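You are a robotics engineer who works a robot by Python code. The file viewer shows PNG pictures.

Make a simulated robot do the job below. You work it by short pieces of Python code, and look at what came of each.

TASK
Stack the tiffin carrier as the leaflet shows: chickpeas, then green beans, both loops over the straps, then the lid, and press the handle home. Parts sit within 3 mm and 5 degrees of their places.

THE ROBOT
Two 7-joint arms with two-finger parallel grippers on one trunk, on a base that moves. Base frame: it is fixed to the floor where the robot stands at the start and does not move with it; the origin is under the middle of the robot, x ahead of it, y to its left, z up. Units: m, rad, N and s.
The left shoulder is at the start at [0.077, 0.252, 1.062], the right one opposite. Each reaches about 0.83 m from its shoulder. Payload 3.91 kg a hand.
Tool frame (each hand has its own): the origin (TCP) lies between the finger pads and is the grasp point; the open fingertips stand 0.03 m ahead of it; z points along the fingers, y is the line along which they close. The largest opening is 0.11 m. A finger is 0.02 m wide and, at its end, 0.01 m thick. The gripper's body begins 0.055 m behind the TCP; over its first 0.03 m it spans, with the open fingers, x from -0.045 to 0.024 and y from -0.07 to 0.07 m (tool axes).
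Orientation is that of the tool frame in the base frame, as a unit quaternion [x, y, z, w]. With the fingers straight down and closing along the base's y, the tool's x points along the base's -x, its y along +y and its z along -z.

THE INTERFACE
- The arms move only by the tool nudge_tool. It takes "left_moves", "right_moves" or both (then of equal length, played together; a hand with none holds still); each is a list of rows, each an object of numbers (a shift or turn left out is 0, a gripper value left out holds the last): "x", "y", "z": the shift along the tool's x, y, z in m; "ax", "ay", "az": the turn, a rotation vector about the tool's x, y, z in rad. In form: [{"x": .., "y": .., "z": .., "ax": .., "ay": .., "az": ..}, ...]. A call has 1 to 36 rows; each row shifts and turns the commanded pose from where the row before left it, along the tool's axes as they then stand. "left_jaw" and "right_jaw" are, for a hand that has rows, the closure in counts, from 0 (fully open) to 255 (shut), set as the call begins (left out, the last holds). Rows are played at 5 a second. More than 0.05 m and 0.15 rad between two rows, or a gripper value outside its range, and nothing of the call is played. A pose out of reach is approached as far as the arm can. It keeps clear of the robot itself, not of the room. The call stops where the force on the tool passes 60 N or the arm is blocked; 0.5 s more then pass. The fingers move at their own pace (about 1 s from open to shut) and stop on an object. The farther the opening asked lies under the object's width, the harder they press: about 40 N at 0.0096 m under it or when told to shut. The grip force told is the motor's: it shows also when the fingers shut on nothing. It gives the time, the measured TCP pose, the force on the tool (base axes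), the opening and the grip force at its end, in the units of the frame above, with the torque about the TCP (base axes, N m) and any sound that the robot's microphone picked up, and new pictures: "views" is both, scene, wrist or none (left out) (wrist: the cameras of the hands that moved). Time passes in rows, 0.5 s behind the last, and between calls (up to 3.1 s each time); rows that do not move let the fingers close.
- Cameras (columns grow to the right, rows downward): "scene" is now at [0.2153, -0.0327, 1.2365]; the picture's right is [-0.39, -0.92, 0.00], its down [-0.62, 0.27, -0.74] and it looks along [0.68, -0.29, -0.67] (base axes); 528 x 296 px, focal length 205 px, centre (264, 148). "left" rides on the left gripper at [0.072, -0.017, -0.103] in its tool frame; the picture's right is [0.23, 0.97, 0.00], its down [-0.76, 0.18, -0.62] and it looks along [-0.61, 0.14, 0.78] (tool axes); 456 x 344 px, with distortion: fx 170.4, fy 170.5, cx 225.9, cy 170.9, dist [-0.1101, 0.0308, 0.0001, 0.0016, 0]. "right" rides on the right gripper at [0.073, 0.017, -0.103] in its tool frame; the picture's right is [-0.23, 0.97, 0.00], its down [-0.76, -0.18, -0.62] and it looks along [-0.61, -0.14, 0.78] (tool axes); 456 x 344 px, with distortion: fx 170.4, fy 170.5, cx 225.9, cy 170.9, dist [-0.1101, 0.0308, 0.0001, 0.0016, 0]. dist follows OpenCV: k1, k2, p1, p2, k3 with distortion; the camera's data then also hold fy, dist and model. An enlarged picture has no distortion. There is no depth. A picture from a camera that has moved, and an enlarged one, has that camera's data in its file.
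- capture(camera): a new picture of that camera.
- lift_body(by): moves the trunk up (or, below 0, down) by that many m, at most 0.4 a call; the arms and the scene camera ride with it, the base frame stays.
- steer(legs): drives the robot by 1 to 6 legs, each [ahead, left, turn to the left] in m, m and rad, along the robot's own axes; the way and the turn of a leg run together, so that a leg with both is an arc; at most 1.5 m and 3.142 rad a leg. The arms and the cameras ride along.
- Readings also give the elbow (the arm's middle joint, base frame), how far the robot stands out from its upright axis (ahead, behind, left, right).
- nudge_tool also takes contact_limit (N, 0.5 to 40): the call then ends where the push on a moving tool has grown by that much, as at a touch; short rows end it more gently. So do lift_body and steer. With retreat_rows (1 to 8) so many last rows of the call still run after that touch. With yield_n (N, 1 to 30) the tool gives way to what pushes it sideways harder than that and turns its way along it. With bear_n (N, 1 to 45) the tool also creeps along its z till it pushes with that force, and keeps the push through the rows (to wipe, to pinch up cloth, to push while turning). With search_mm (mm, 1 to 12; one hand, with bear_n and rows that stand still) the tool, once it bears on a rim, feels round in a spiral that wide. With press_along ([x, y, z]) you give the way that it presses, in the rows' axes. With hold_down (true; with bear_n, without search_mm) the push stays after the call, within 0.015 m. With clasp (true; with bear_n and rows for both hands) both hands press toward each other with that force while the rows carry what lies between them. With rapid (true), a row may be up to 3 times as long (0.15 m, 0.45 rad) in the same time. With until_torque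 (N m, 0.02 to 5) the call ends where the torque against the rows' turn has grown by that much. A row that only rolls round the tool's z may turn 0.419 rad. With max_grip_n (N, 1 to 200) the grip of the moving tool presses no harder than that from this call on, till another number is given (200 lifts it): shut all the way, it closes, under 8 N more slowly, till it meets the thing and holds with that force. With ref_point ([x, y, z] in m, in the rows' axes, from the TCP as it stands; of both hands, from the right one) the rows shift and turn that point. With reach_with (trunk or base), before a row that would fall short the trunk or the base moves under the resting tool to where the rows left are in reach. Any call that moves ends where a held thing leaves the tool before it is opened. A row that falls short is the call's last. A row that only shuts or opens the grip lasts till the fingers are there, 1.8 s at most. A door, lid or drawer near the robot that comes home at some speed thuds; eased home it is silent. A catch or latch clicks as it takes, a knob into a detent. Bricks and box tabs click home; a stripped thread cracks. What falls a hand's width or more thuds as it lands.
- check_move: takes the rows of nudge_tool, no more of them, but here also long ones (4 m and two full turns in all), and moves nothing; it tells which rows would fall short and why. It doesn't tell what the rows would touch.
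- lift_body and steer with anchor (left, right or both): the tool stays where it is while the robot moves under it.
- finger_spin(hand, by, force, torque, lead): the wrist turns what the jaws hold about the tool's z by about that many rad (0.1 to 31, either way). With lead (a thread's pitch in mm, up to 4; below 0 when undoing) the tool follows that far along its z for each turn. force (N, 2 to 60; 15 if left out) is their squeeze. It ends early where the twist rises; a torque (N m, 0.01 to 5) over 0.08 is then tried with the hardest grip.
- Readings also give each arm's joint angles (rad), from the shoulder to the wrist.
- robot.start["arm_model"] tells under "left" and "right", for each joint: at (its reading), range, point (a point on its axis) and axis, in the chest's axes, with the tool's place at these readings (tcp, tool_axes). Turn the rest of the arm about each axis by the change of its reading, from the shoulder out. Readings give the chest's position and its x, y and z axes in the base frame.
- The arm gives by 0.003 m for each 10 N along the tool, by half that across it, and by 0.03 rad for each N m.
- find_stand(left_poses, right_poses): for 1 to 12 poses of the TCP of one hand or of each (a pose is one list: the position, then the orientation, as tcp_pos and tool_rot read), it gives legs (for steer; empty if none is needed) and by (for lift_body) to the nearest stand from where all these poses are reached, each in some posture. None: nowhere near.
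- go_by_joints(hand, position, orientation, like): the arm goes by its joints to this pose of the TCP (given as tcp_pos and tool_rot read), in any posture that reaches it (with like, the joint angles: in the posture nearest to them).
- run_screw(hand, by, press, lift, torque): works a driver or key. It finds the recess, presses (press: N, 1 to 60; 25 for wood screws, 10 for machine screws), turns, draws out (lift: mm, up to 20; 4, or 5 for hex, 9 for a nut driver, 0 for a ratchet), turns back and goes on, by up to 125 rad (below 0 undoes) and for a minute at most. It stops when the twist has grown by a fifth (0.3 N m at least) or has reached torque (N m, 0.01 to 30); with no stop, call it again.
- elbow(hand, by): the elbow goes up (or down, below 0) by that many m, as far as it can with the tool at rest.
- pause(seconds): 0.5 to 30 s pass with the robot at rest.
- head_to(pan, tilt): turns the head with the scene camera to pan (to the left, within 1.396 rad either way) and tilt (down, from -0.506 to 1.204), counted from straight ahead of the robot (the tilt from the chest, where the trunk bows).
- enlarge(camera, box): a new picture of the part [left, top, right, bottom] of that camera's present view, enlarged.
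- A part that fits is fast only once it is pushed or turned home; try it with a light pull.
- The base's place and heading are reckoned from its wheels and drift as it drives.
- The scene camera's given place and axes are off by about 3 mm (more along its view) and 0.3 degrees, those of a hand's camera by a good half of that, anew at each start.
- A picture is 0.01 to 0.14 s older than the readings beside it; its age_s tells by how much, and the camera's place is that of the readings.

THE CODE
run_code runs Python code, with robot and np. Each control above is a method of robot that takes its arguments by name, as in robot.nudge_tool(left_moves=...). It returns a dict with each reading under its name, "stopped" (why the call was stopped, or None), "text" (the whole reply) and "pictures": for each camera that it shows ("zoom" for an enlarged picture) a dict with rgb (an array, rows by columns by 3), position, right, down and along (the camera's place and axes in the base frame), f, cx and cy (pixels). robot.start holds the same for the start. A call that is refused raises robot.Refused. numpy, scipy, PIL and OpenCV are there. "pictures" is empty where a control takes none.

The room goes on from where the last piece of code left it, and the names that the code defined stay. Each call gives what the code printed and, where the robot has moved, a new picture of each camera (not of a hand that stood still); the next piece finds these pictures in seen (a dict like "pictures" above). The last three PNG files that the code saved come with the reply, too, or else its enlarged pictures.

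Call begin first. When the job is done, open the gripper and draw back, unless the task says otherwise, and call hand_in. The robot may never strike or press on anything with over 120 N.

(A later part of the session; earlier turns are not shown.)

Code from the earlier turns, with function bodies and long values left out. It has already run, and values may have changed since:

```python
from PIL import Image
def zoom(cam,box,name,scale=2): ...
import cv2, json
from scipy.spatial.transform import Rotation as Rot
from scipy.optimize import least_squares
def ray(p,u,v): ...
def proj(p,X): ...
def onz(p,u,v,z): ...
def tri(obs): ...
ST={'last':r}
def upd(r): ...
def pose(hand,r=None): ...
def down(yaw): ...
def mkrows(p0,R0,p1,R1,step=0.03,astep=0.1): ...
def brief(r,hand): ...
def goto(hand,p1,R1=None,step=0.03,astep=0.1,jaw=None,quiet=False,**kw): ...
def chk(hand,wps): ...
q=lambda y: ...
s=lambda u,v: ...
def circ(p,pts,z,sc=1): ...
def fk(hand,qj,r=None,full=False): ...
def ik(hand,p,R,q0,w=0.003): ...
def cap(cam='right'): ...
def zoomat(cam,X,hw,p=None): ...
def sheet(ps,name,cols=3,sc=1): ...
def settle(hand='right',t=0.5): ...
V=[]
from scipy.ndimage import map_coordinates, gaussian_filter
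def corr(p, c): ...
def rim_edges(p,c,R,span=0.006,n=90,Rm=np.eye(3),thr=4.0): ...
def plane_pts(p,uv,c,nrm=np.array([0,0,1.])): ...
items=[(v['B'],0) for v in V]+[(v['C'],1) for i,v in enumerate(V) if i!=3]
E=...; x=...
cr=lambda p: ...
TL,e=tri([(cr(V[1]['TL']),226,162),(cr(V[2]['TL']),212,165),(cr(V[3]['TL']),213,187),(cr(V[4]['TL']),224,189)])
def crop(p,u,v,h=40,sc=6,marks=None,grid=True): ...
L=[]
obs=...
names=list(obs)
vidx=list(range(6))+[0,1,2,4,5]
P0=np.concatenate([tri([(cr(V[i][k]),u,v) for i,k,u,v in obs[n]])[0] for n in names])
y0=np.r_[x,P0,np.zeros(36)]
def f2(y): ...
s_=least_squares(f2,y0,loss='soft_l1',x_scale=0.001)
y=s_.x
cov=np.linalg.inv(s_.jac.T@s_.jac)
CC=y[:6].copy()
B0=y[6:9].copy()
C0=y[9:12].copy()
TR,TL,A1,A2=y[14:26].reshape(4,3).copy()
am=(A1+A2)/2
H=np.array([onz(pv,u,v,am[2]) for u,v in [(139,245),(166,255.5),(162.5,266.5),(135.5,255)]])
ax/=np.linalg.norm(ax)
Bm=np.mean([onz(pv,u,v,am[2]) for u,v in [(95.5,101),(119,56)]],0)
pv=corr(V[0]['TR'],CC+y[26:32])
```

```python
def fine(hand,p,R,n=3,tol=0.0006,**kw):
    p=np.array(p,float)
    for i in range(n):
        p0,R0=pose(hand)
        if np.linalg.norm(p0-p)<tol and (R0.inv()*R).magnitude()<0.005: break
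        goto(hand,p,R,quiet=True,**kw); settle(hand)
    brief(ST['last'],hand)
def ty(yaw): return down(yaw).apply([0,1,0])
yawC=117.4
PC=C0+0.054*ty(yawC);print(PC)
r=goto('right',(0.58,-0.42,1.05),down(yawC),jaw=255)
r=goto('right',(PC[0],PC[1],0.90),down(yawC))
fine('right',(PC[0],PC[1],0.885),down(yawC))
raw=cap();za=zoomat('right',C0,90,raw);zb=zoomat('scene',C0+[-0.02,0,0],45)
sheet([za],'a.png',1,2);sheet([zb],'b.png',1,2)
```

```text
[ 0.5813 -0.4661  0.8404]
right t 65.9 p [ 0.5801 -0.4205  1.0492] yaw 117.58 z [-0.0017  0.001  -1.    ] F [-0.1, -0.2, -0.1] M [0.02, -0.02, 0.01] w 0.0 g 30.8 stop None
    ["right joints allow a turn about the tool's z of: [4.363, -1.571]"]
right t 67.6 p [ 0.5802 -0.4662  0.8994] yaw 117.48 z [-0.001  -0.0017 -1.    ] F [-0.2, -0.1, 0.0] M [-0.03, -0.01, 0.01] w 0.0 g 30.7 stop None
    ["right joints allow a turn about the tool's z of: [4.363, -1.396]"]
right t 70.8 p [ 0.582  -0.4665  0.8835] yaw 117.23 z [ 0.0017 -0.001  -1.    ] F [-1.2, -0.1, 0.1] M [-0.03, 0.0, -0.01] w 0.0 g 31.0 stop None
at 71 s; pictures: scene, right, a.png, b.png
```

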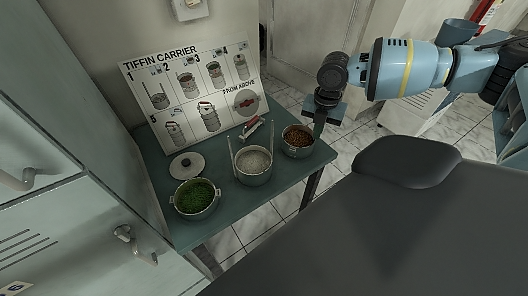

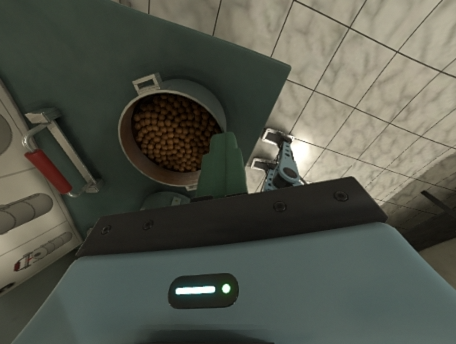

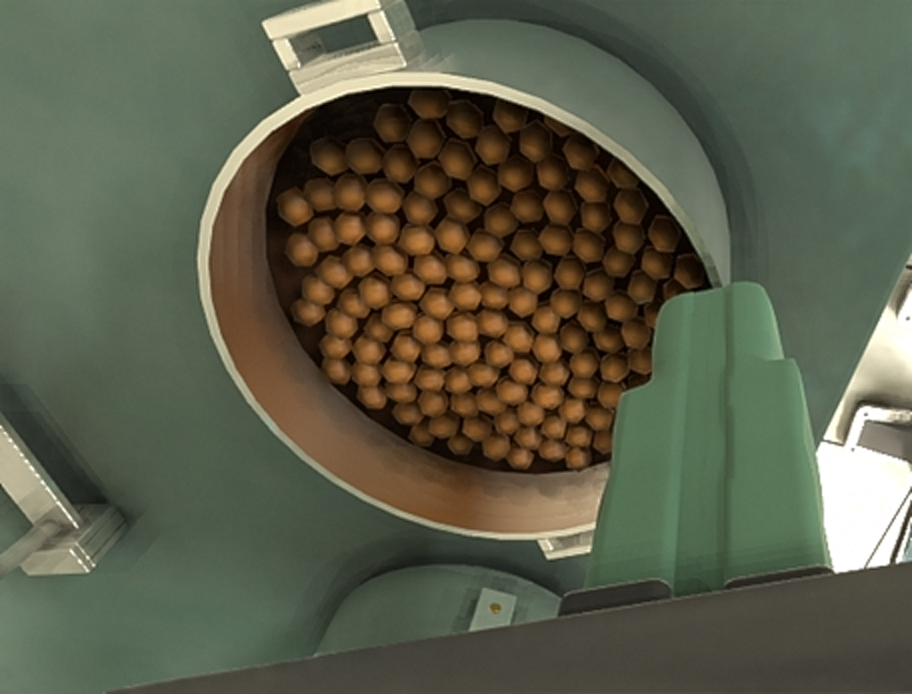

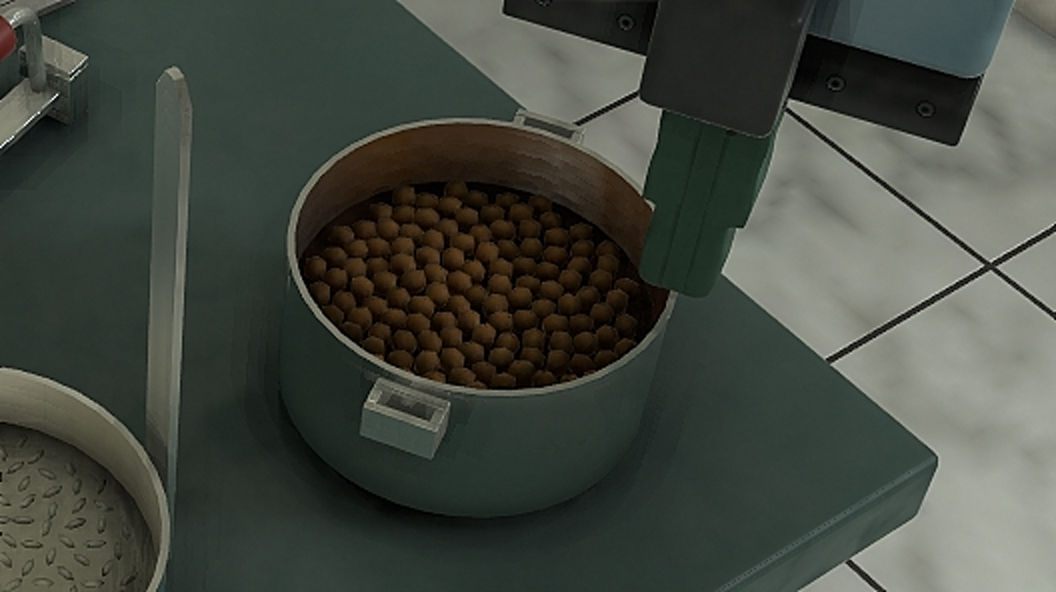

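```python
def fit_rim(p,c0,R=0.0548,free_tilt=False,Rm0=None,spans=(0.005,0.003,0.002),n=120,show=None):
    c=np.array(c0,float);Rm0=np.eye(3) if Rm0 is None else Rm0;t=np.zeros(2)
    RM=lambda t:Rm0@Rot.from_rotvec([t[0],t[1],0]).as_matrix()
    for sp in spans:
        e=rim_edges(p,c,R,sp,n=n,Rm=RM(t))
        def f(v):
            tt=v[3:5] if free_tilt else t
            P=plane_pts(p,e,v[:3],RM(tt)[:,2]);return (np.linalg.norm(P-v[:3],axis=1)-R)/0.0001
        s=least_squares(f,np.r_[c,t] if free_tilt else c,loss='cauchy',x_scale=0.001)
        c=s.x[:3]
        if free_tilt:t=s.x[3:5]
    if show:
        im=cv2.resize(p['rgb'],None,fx=2,fy=2,interpolation=cv2.INTER_CUBIC).copy()
        for (u,v),rr in zip(e,s.fun): cv2.circle(im,(int(2*u+1),int(2*v+1)),2,(0,255,0) if abs(rr)<3 else (255,0,0),-1)
        Image.fromarray(im).save(show)
    return c,RM(t),(len(e),int((np.abs(s.fun)<3).sum()),float(np.median(np.abs(s.fun))*0.1))
pa=cr(za)
print(fit_rim(pa,C0),fit_rim(pa,C0,free_tilt=True,show='a.png'))
c,_,_=fit_rim(pa,C0)
def on_cyl(p,u,v,c,R,far=True):
    o,d=ray(p,u,v);oo=(o-c)[:2];dd=d[:2]
    a=dd@dd;b=2*oo@dd;cc=oo@oo-R*R;t=(-b+(1 if far else -1)*np.sqrt(b*b-4*a*cc))/(2*a);return o+t*d
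for u,v in [(266,240),(300,355),(400,440),(520,474)]: print(on_cyl(pa,u/2,v/2,c,0.053)-c)
for u,v in [(500,20),(640,80)]: print(on_cyl(pa,u/2,v/2,c,0.0548,False)-c)
r=robot.nudge_tool(right_moves=[{'z':0.008}]);upd(r);brief(r,'right')
r=robot.nudge_tool(right_moves=[{'z':0.0006}]*20,contact_limit=2.5);upd(r);brief(r,'right')
r=settle();brief(r,'right')
r=robot.nudge_tool(right_moves=[{'z':-0.015}]);upd(r);brief(r,'right')
```

```text
(array([ 0.6301, -0.4409,  0.8393]), array([[1., 0., 0.],
       [0., 1., 0.],
       [0., 0., 1.]]), (96, 84, 0.09299327284897907)) (array([ 0.6302, -0.4408,  0.8391]), array([[ 1.    ,  0.    ,  0.0004],
       [ 0.    ,  1.    , -0.0025],
       [-0.0004,  0.0025,  1.    ]]), (97, 86, 0.07592855901908391))
[ 0.053  -0.0014 -0.0255]
[ 0.0463  0.0258 -0.0219]
[ 0.0231  0.0477 -0.0232]
[-0.009   0.0522 -0.0237]
[ 0.0093 -0.054  -0.0486]
[-0.0225 -0.05   -0.0469]
right t 71.4 p [ 0.5825 -0.4661  0.8757] yaw 117.23 z [ 0.0027  0.0007 -1.    ] F [0.6, -0.4, 0.1] M [0.0, 0.0, 0.03] w 0.0 g 31.5 stop None
    ["right joints allow a turn about the tool's z of: [4.538, -1.396]"]
right t 75.2 p [ 0.5801 -0.4667  0.8676] yaw 117.23 z [ 0.0027  0.0007 -1.    ] F [-0.5, -0.4, 0.6] M [0.05, 0.0, 0.01] w 0.0 g 30.9 stop stopped in row 16 (right hand): the force on the tool changed by as much as was asked; the commanded pose now lies on the row's line, as far along as the tool got
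    ["right joints allow a turn about the tool's z of: [4.538, -1.396]", "stopped in row 16 (right hand): the force on the tool changed by as much as was asked; the commanded pose now lies on the row's line, as far along as the tool got"]
right t 75.7 p [ 0.5801 -0.4668  0.8676] yaw 117.23 z [ 0.0027  0.0007 -1.    ] F [-0.6, 1.1, -1.1] M [0.03, -0.01, -0.03] w 0.0 g 31.1 stop None
right t 76.2 p [ 0.5812 -0.4668  0.8826] yaw 117.23 z [ 0.0045 -0.0004 -1.    ] F [0.0, 1.1, 0.0] M [0.01, -0.02, 0.03] w 0.0 g 31.2 stop None
    ["right joints allow a turn about the tool's z of: [4.538, -1.396]"]
at 76 s; pictures: scene, a.png
```

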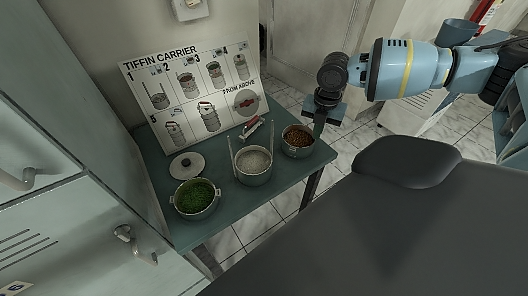

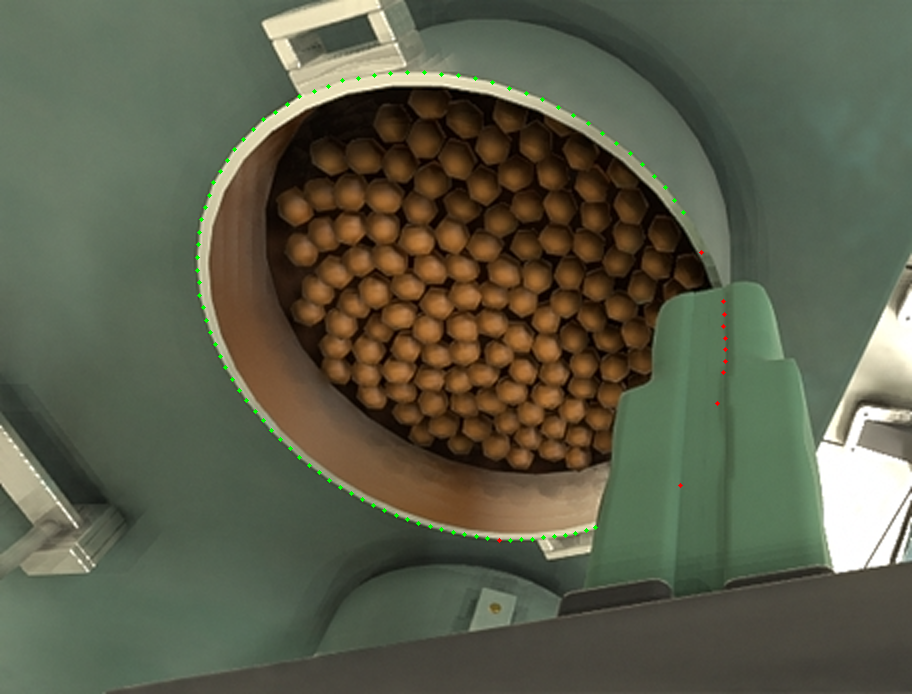

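```python
C1=np.array([0.6299,-0.4410,0.8385]);PC=C1+0.0538*ty(yawC)
r=goto('right',(PC[0],PC[1],0.880),down(yawC),jaw=205)
r=goto('right',(PC[0],PC[1],0.852),down(yawC),step=0.004,contact_limit=4)
r=settle();brief(r,'right')
za=zoomat('right',C0,90);zb=zoomat('scene',C0+[-0.02,0,0],45)
sheet([za],'a.png',1,2);sheet([zb],'b.png',1,2)
def intool(c,Rm,p):
    P,R=p['tcp'];return R.inv().apply(c-P),R.inv().apply(Rm[:,2])
c,Rm,q_=fit_rim(cr(za),C0,free_tilt=True);print(c,q_,intool(c,Rm,za))
```

```text
right t 77.0 p [ 0.5834 -0.4675  0.8799] yaw 117.74 z [-0.0041  0.0048 -1.    ] F [0.3, -0.1, 0.1] M [0.01, 0.01, 0.03] w 0.0219 g 0.1 stop None
    ["right joints allow a turn about the tool's z of: [4.538, -1.396]"]
right t 78.8 p [ 0.5808 -0.4638  0.8522] yaw 117.23 z [ 0.0027  0.0007 -1.    ] F [0.1, -0.3, -0.3] M [-0.05, 0.01, 0.04] w 0.0219 g 0.1 stop None
    ["right joints allow a turn about the tool's z of: [4.363, -1.396]"]
right t 79.3 p [ 0.5808 -0.4637  0.8524] yaw 117.23 z [ 0.0027  0.0007 -1.    ] F [-0.5, -0.5, 0.1] M [-0.02, 0.03, -0.01] w 0.0219 g 0.0 stop None
[ 0.6296 -0.441   0.8398] (110, 100, 0.08949729332748471) (array([ 0.0022, -0.0538,  0.0127]), array([-0.0009, -0.0032, -1.    ]))
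at 79 s; pictures: scene, right, a.png, b.png
```

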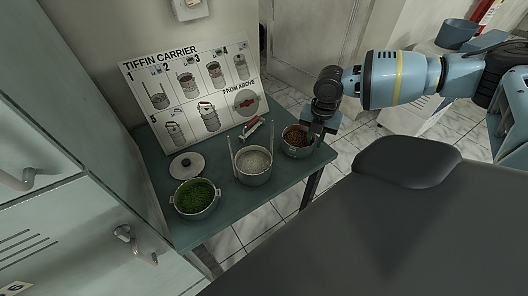

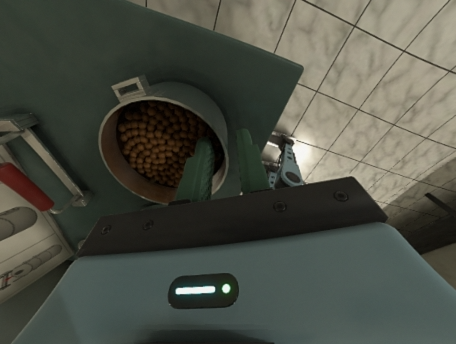

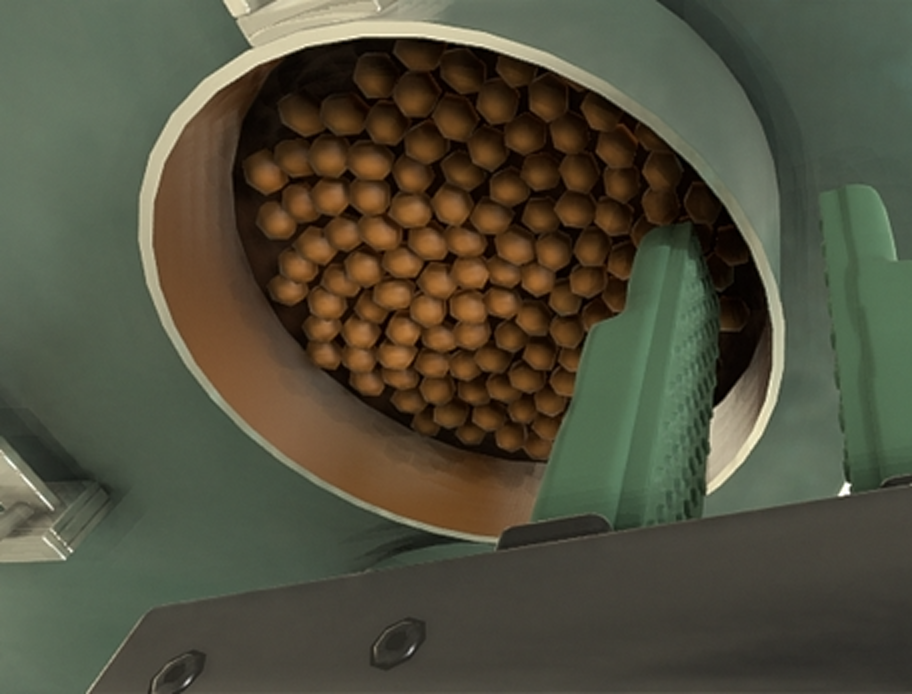

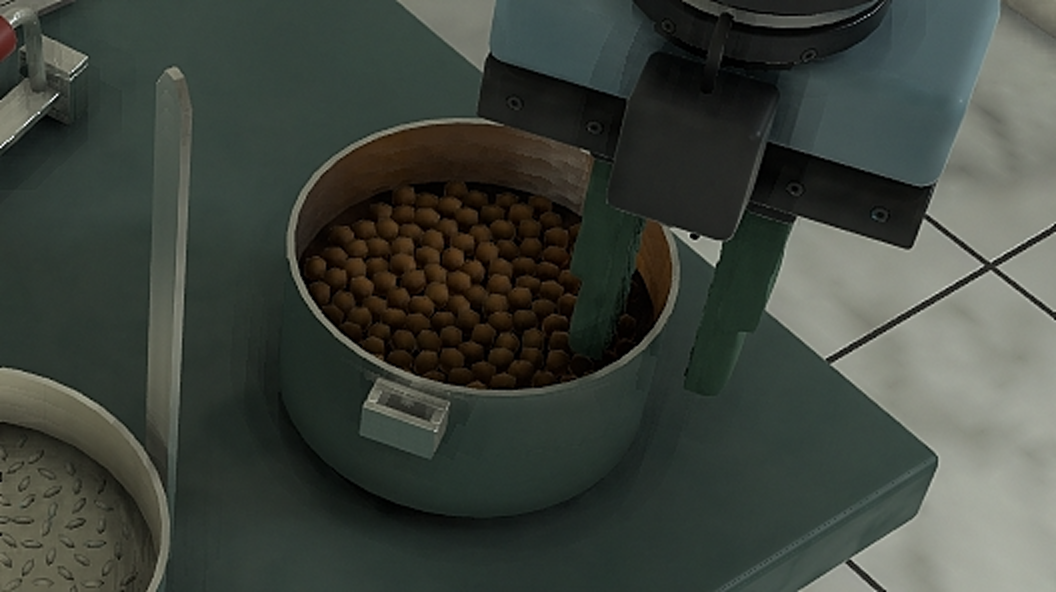

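```python
def nud(rows,hand='right',jaw=None,**kw):
    a={hand+'_moves':rows}
    if jaw is not None:a[hand+'_jaw']=int(jaw)
    r=upd(robot.nudge_tool(**a,**kw));brief(r,hand);return r
def held(show=None,c_t=(0,-0.054,0.013)):
    P,R=pose('right');c0=P+R.apply(c_t)
    z=robot.enlarge(camera='right',box=[70,62,270,213])['pictures']['zoom'];z['tcp']=pose('right')
    c,Rm,q_=fit_rim(cr(z),c0,free_tilt=True,spans=(0.007,0.004,0.002),show=show)
    ct,nt=intool(c,Rm,z);print('tin centre',c,'normal',Rm[:,2],q_,'in tool',ct,nt)
    return z,c,Rm,ct,nt
nud([{'x':0.002}])
nud([{}]*3,jaw=235)
nud([{}]*4,jaw=255)
h=held()
nud([{'z':-0.004}]*5);r=settle();brief(r,'right')
h=held('a.png')
zb=zoomat('scene',C0+[-0.02,0,0.01],45);sheet([zb],'b.png',1,2)
```

```text
right t 79.8 p [ 0.5817 -0.4647  0.8523] yaw 117.23 z [ 0.0027  0.0007 -1.    ] F [0.0, 0.1, 0.1] M [0.0, 0.01, 0.01] w 0.0219 g 0.1 stop None
    ["right joints allow a turn about the tool's z of: [4.363, -1.396]"]
right t 80.8 p [ 0.5817 -0.4648  0.8522] yaw 117.23 z [ 0.0027  0.0007 -1.    ] F [-0.2, 0.7, -0.8] M [0.01, -0.02, -0.02] w 0.0078 g 0.0 stop None
    ["right joints allow a turn about the tool's z of: [4.363, -1.396]"]
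right t 82.0 p [ 0.5817 -0.4649  0.8522] yaw 117.07 z [ 0.001   0.0017 -1.    ] F [0.3, -0.2, 0.1] M [-0.04, 0.04, -0.08] w 0.0029 g 40.3 stop None
    ["right joints allow a turn about the tool's z of: [4.363, -1.396]"]
tin centre [ 0.6316 -0.4405  0.8388] normal [ 0.0007 -0.001   1.    ] (82, 74, 0.07291505106384738) in tool [ 0.0009 -0.0555  0.0135] [ 0.0001 -0.0019 -1.    ]
right t 83.5 p [ 0.582  -0.4657  0.8728] yaw 117.07 z [-0.0055 -0.0013 -1.    ] F [-0.3, 0.3, -3.7] M [-0.12, 0.16, 0.03] w 0.0029 g 39.6 stop None
    ["right joints allow a turn about the tool's z of: [4.363, -1.396]"]
right t 84.0 p [ 0.5819 -0.4658  0.8728] yaw 117.07 z [-0.0055 -0.0013 -1.    ] F [-0.4, -0.6, -4.2] M [-0.09, 0.2, 0.01] w 0.0029 g 39.9 stop None
tin centre [ 0.6297 -0.4424  0.8591] normal [0.0116 0.0044 0.9999] (86, 74, 0.0723783695644048) in tool [ 0.0009 -0.0533  0.0134] [-0.     -0.0068 -1.    ]
at 84 s; pictures: scene, right, a.png, b.png
```

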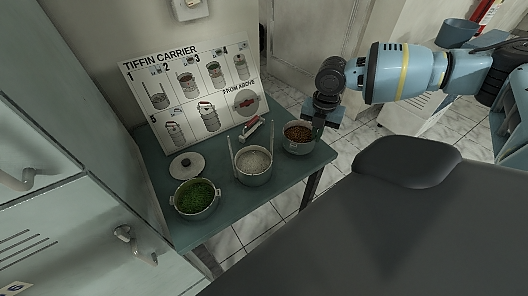

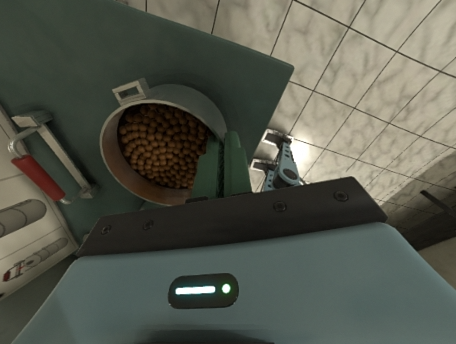

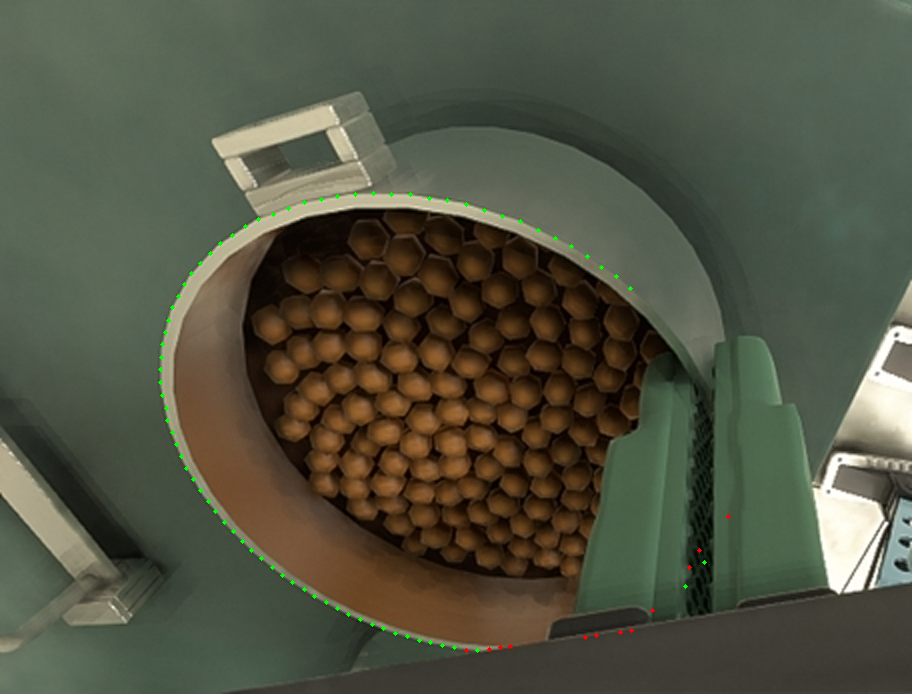

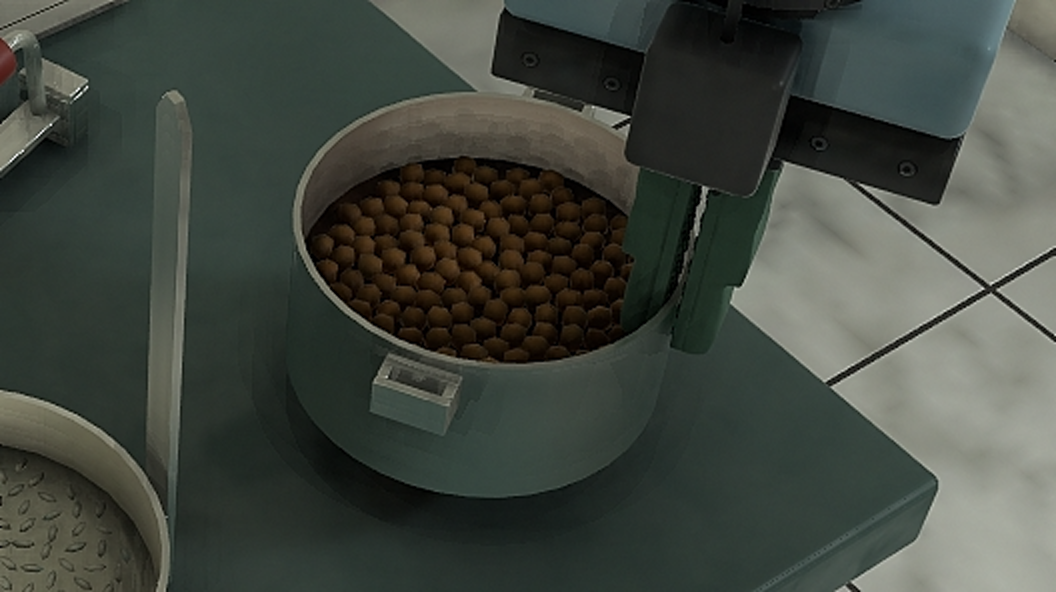

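```python
Ms=[];As=[]
for p in [v['raw'] for v in V]+[za,h[0]]:
    P,R=p['tcp'];Ms.append(R.inv().apply(p['position']-P));As.append(R.inv()*Rot.from_matrix(np.array([p['right'],p['down'],p['along']]).T))
print(np.array(Ms));Mm=np.mean(Ms,0);Am=Rot.concatenate(As).mean();print(Mm,Am.as_matrix().T,[round((a.inv()*Am).magnitude(),4) for a in As])
def toolcam(p):
    q=dict(p);q['position']=Mm.copy();q['right'],q['down'],q['along']=Am.as_matrix().T;return corr(q,CC)
def worldcam(p,P=None,R=None):
    if P is None:P,R=p['tcp']
    q=toolcam(p);q['position']=P+R.apply(q['position'])
    for k in('right','down','along'):q[k]=R.apply(q[k])
    return q
FL=np.diag([1,-1,-1.])
def held(show=None,c_t=(0,-0.054,0.013)):
    z=robot.enlarge(camera='right',box=[70,62,270,213])['pictures']['zoom'];z['tcp']=pose('right')
    c,Rm,q_=fit_rim(toolcam(z),c_t,free_tilt=True,Rm0=FL,spans=(0.007,0.004,0.002),show=show)
    print('in tool',c,Rm[:,2],q_)
    return z,c,Rm
h=held()
zl_=robot.enlarge(camera='right',box=[92,64,168,121])['pictures']['zoom']
sheet([zl_],'a.png',1,2)
```

```text
[[ 0.0717  0.0161 -0.1034]
 [ 0.0719  0.0187 -0.1022]
 [ 0.0725  0.0172 -0.1035]
 [ 0.0724  0.0171 -0.1043]
 [ 0.0729  0.0189 -0.1027]
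 [ 0.0728  0.0169 -0.1035]
 [ 0.0726  0.0167 -0.1029]
 [ 0.0733  0.0178 -0.1029]]
[ 0.0725  0.0174 -0.1032] [[-0.2272  0.9739  0.0003]
 [-0.7619 -0.1775 -0.6228]
 [-0.6065 -0.1418  0.7823]] [0.0029, 0.002, 0.003, 0.0009, 0.0019, 0.0032, 0.0013, 0.0023]
in tool [-0.     -0.0535  0.0127] [-0.0003 -0.0061 -1.    ] (89, 72, 0.06641482987156111)
at 84 s; pictures: a.png
```

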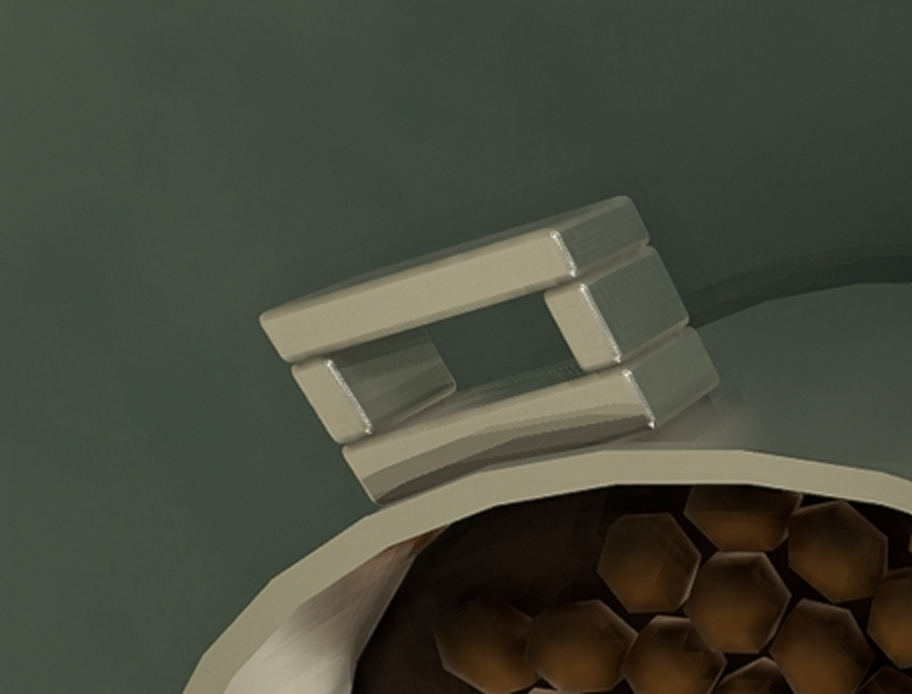

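```python
pt=toolcam(zl_);c=h[1]
def px2(u,v):return (u-0.5)/2,(v-0.5)/2
Q=np.array([onz(pt,*px2(u,v),c[2]+0.0041) for u,v in [(259,318),(557,228),(328,357),(543,288),(582,372),(370,436)]])
print(Q-c);hc=Q[2:].mean(0);print('hole',hc,'yaw in tool',np.degrees(np.arctan2(*(hc-c)[[1,0]])),np.degrees(np.arctan2(*(Q[:2].mean(0)-c)[[1,0]])))
for dz in (0.008,0.01,0.012):print(dz,onz(pt,*px2(627,195),c[2]+0.0041+dz)-c)
SA=81.14;SC=np.array([0.6342,-0.2627,0.973])
r=goto('right',(PC[0],PC[1],1.06),down(yawC),step=0.015)
Pg=SC-down(SA).apply(c);print(Pg)
r=goto('right',(Pg[0],Pg[1],1.06),down(SA),step=0.015,astep=0.06)
r=settle();brief(r,'right')
h=held()
za=zoomat('right',TR,38);zb=zoomat('scene',SC,50)
sheet([za],'a.png',1,2);sheet([zb],'b.png',1,2)
```

```text
[[ 0.0655 -0.0108  0.0041]
 [ 0.0657  0.0099  0.0041]
 [ 0.0625 -0.008   0.0041]
 [ 0.063   0.0073  0.0041]
 [ 0.0582  0.007   0.0041]
 [ 0.0578 -0.0084  0.0041]]
hole [ 0.0604 -0.0541  0.0168] yaw in tool -0.5304341455380972 -0.3799432586775514
0.008 [0.066  0.0112 0.0121]
0.01 [0.0659 0.0103 0.0141]
0.012 [0.0658 0.0094 0.0161]
right t 86.9 p [ 0.5825 -0.467   1.0603] yaw 117.58 z [ 0.001   0.0017 -1.    ] F [-0.1, 0.3, -3.3] M [-0.09, 0.18, -0.01] w 0.0029 g 39.7 stop None
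    ["right joints allow a turn about the tool's z of: [4.538, -1.396]"]
[ 0.5813 -0.2545  0.9857]
right t 90.3 p [ 0.5791 -0.2531  1.0571] yaw 81.24 z [-0.0043 -0.0011 -1.    ] F [0.8, 0.3, -3.6] M [0.01, 0.21, 0.04] w 0.0029 g 40.0 stop None
    ["right joints allow a turn about the tool's z of: [3.316, -2.793]"]
right t 90.8 p [ 0.5789 -0.2534  1.057 ] yaw 81.24 z [ 0.0028 -0.0002 -1.    ] F [-0.2, 0.5, -4.8] M [0.02, 0.23, -0.03] w 0.0029 g 40.2 stop None
in tool [-0.0005 -0.0558  0.0156] [ 0.0215  0.0126 -0.9997] (63, 44, 0.15158977602475893)
at 91 s; pictures: scene, right, a.png, b.png
```

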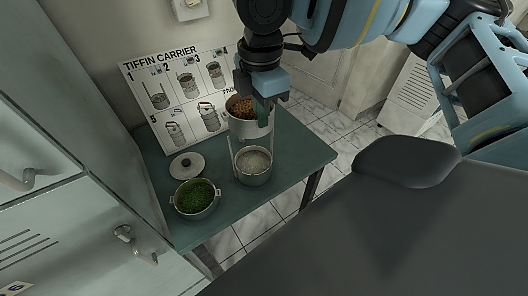

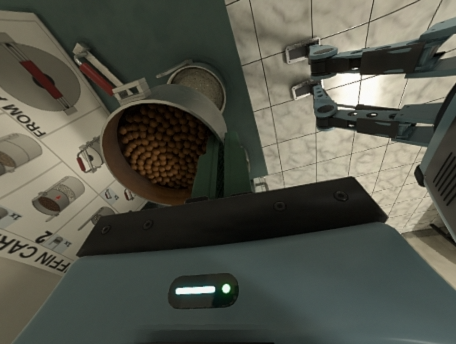

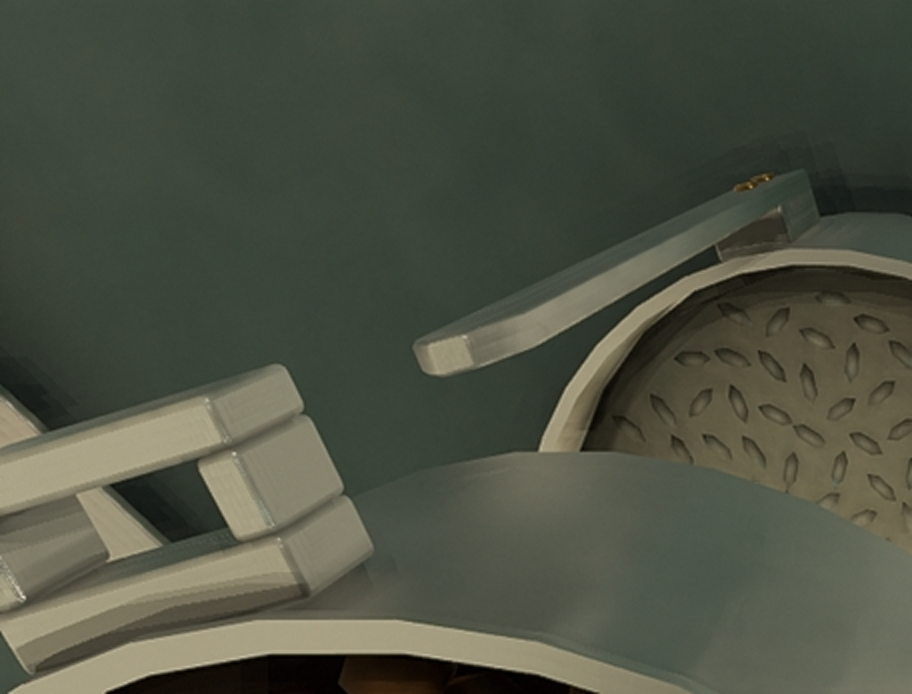

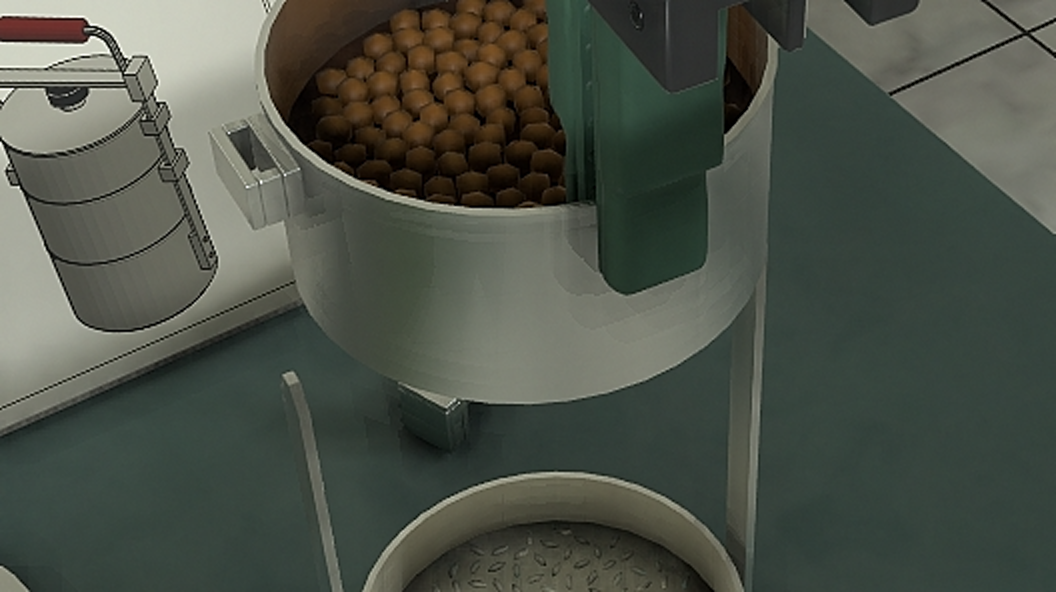

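```python
P,R=pose('right');pt=toolcam(za)
tt=onz(pt,*px2(450,355),P[2]-0.9728);print('tip in tool',tt,'hole',hc)
print('hole corner now',onz(pt,*px2(198,461),c[2]+0.0041)-c,onz(pt,*px2(238,542),c[2]+0.0041)-c)
print('world',P+R.apply(tt),TR)
d=R.apply((tt-hc)*[1,1,0]);print(d)
r=goto('right',(P[0]+d[0],P[1]+d[1],1.045),down(SA+0.4),step=0.006)
r=goto('right',(P[0]+d[0],P[1]+d[1],1.006),down(SA+0.4),step=0.003,contact_limit=3)
r=settle();brief(r,'right')
za=robot.enlarge(camera='right',box=[92,64,168,121])['pictures']['zoom'];za['tcp']=pose('right')
zb=zoomat('scene',TL+[0,0,0.005],22)
sheet([za],'a.png',1,2);sheet([zb],'b.png',1,2)
```

```text
tip in tool [ 0.0604 -0.0542  0.0842] hole [ 0.0604 -0.0541  0.0168]
hole corner now [0.0628 0.0072 0.0041] [0.0581 0.0071 0.0041]
world [ 0.6236 -0.3214  0.9729] [ 0.625  -0.3224  0.9725]
[ 0.0001 -0.      0.    ]
right t 91.6 p [ 0.5794 -0.2548  1.0469] yaw 81.24 z [ 0.  0. -1.] F [0.6, 0.5, -3.5] M [0.02, 0.21, -0.02] w 0.0029 g 40.1 stop None
    ["right joints allow a turn about the tool's z of: [3.316, -2.618]"]
right t 94.7 p [ 0.58   -0.2531  1.0055] yaw 81.97 z [ 0.0011 -0.0043 -1.    ] F [0.3, -0.2, -4.4] M [0.05, 0.21, -0.01] w 0.0029 g 39.4 stop None
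    ["right joints allow a turn about the tool's z of: [3.316, -2.618]"]
right t 95.2 p [ 0.5802 -0.2532  1.0058] yaw 81.89 z [ 0.0054 -0.0032 -1.    ] F [0.2, -0.3, -3.8] M [0.03, 0.18, 0.03] w 0.0029 g 39.8 stop None
at 95 s; pictures: scene, right, a.png, b.png
```

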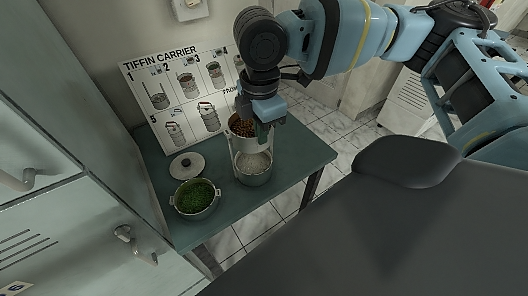

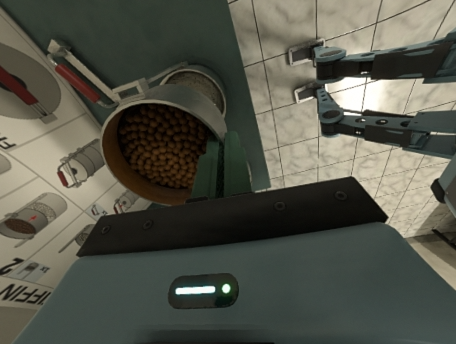

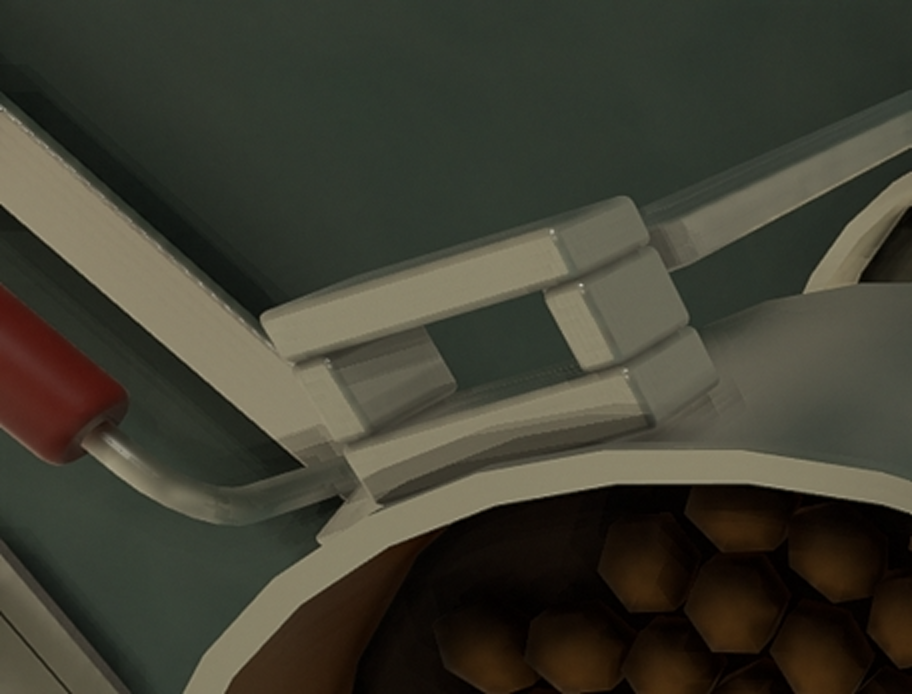

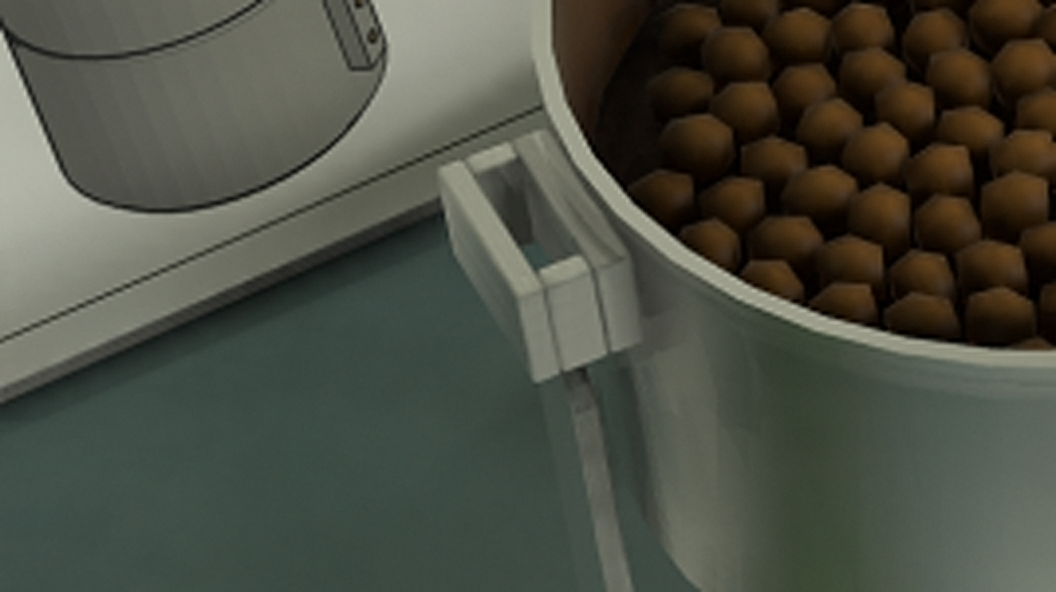

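```python
pt=toolcam(za)
for dz in (0.004,0.006,0.008):
    print(dz,onz(pt,*px2(678,222),0.0328+dz)-hc,onz(pt,*px2(695,262),0.0328+dz)-hc)
r=nud([{'z':0.001}]*20,contact_limit=3)
r=settle();brief(r,'right')
za=robot.enlarge(camera='right',box=[92,64,168,121])['pictures']['zoom'];za['tcp']=pose('right')
zb=zoomat('scene',TL+[0,0,0.005],22)
sheet([za],'a.png',1,2);sheet([zb],'b.png',1,2)
```

```text
0.004 [0.0028 0.0088 0.02  ] [0.0002 0.0087 0.02  ]
0.006 [0.0026 0.0079 0.022 ] [0.0001 0.0078 0.022 ]
0.008 [0.0025 0.0071 0.024 ] [-0.0001  0.0069  0.024 ]
right t 97.5 p [ 0.5807 -0.2522  1.0002] yaw 81.97 z [ 0.0054 -0.0032 -1.    ] F [-1.0, 0.6, -1.5] M [0.11, 0.09, -0.03] w 0.0029 g 39.9 stop stopped in row 9 (right hand): the force on the tool changed by as much as was asked; the commanded pose now lies on the row's line, as far along as the tool got
    ["right joints allow a turn about the tool's z of: [3.316, -2.618]", "stopped in row 9 (right hand): the force on the tool changed by as much as was asked; the commanded pose now lies on the row's line, as far along as the tool got"]
right t 98.1 p [ 0.5807 -0.2522  1.0002] yaw 81.81 z [ 0.0041 -0.0017 -1.    ] F [0.4, 0.6, -2.7] M [0.11, 0.11, 0.03] w 0.0029 g 40.3 stop None
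at 98 s; pictures: scene, right, a.png, b.png
```

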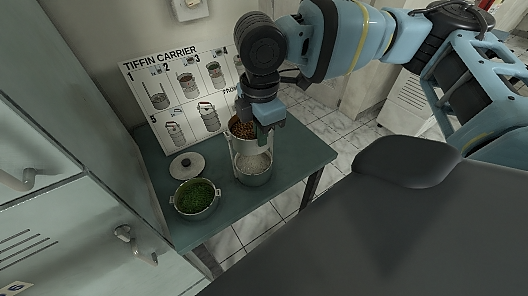

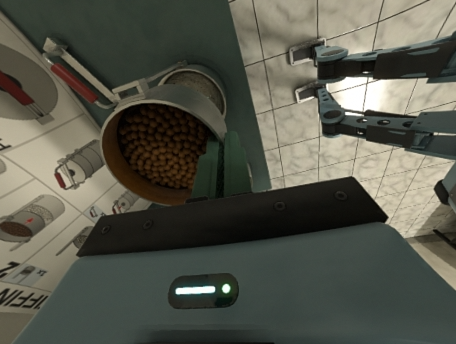

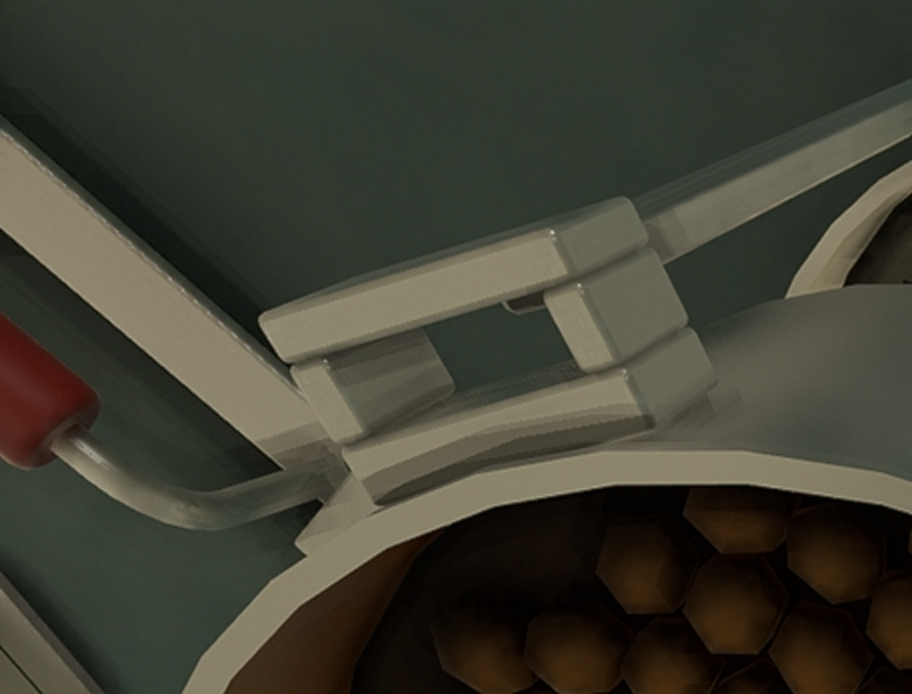

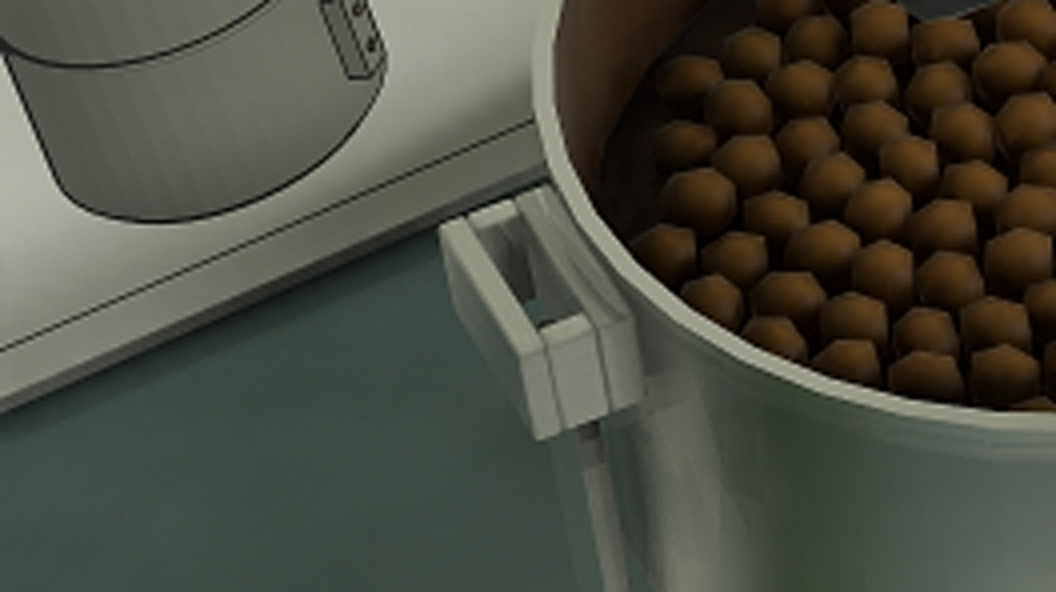

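```python
pt=toolcam(za)
print(onz(pt,*px2(662,222),0.0268+0.006)-hc,onz(pt,*px2(680,256),0.0268+0.006)-hc)
nud([{'z':-0.002},{'x':0.0018,'y':0.002}]);r=settle()
def look2():
    za=robot.enlarge(camera='right',box=[92,64,168,121])['pictures']['zoom'];za['tcp']=pose('right')
    zb=zoomat('scene',TL+[0,0,0.0],22)
    sheet([za],'a.png',1,2);sheet([zb],'b.png',1,2);return za,zb
za,zb=look2()
```

```text
[0.0032 0.0095 0.016 ] [0.0011 0.0097 0.016 ]
right t 98.8 p [ 0.5778 -0.2542  1.0019] yaw 81.81 z [ 0.0026 -0.003  -1.    ] F [-0.2, 0.4, -4.2] M [0.0, 0.23, -0.02] w 0.0029 g 40.3 stop None
    ["right joints allow a turn about the tool's z of: [3.316, -2.618]"]
at 99 s; pictures: scene, a.png, b.png
```

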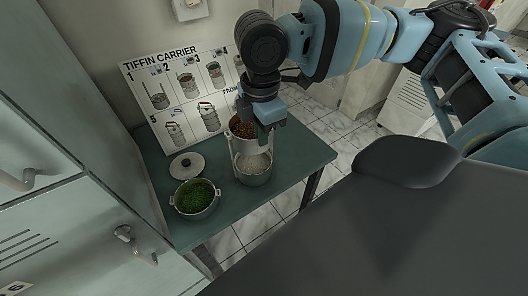

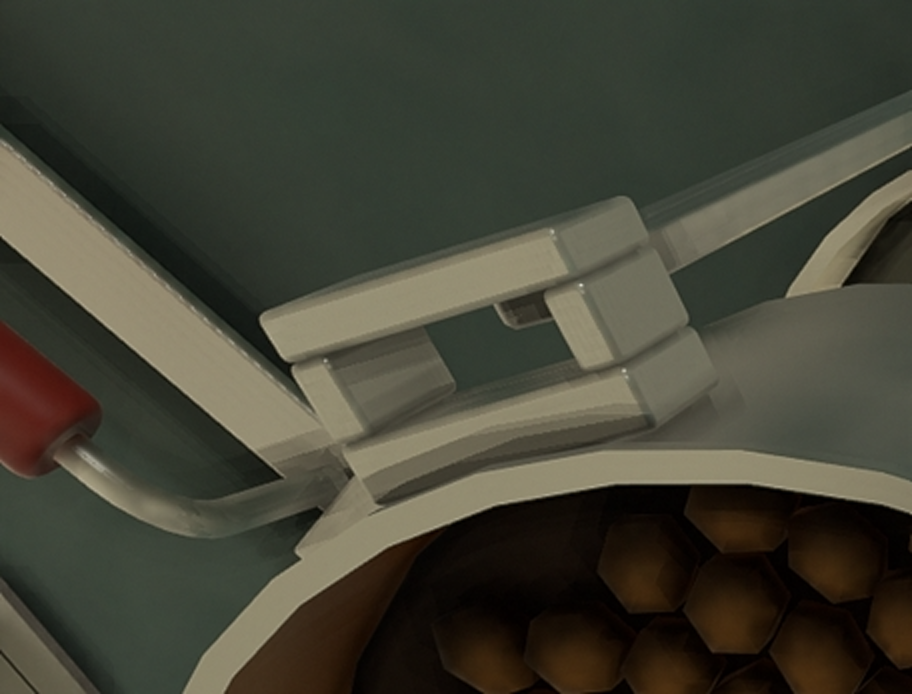

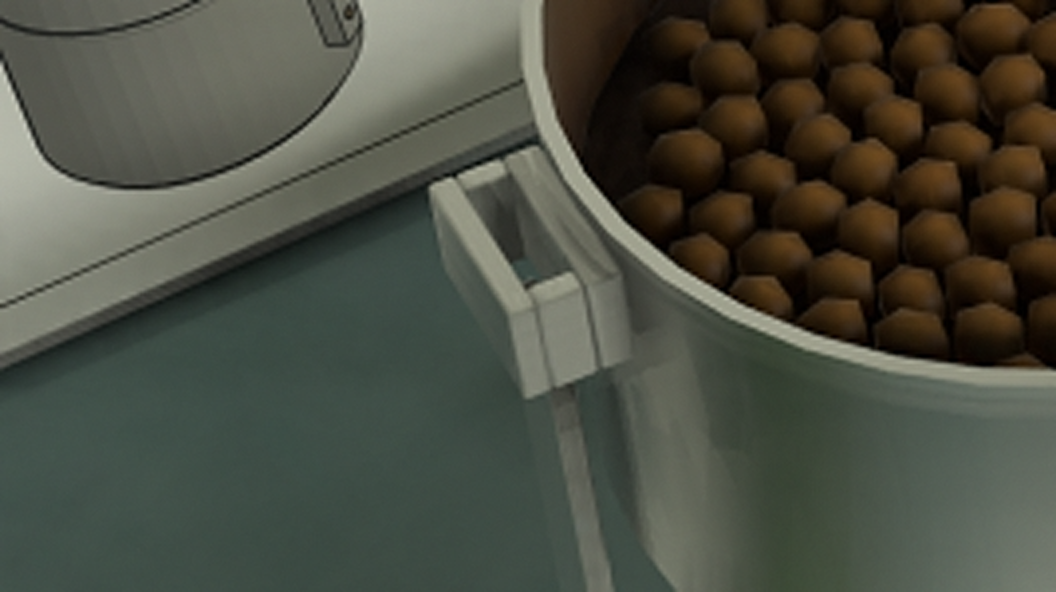

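```python
def strap_overlay(za,hc,ztip,name='a.png',off=(0,0)):
    pt=toolcam(za);im=cv2.resize(za['rgb'],None,fx=2,fy=2,interpolation=cv2.INTER_CUBIC).copy()
    prof=[(-0.006,0.06),(-0.006,0.006),(-0.002,0),(0.002,0),(0.006,0.006),(0.006,0.06)]
    for sx,col in((0.0015,(255,0,0)),(-0.0015,(0,255,255))):
        X=np.array([[hc[0]+sx+off[0],hc[1]+yy+off[1],ztip+zz] for yy,zz in prof]);uv=(proj(pt,X)*2+0.5)
        cv2.polylines(im,[uv.round().astype(np.int32)],False,col,1)
    Image.fromarray(im).save(name)
pt=toolcam(za);zt=1.0019-0.9733
print(onz(pt,*px2(662,232),zt+0.006)-hc,onz(pt,*px2(680,268),zt+0.006)-hc,onz(pt,*px2(512,327),zt+0.006)-hc)
strap_overlay(za,hc,zt)
```

```text
[0.0026 0.0084 0.0178] [0.0003 0.0085 0.0178] [-0.0004 -0.0051  0.0178]
at 99 s; pictures: a.png
```

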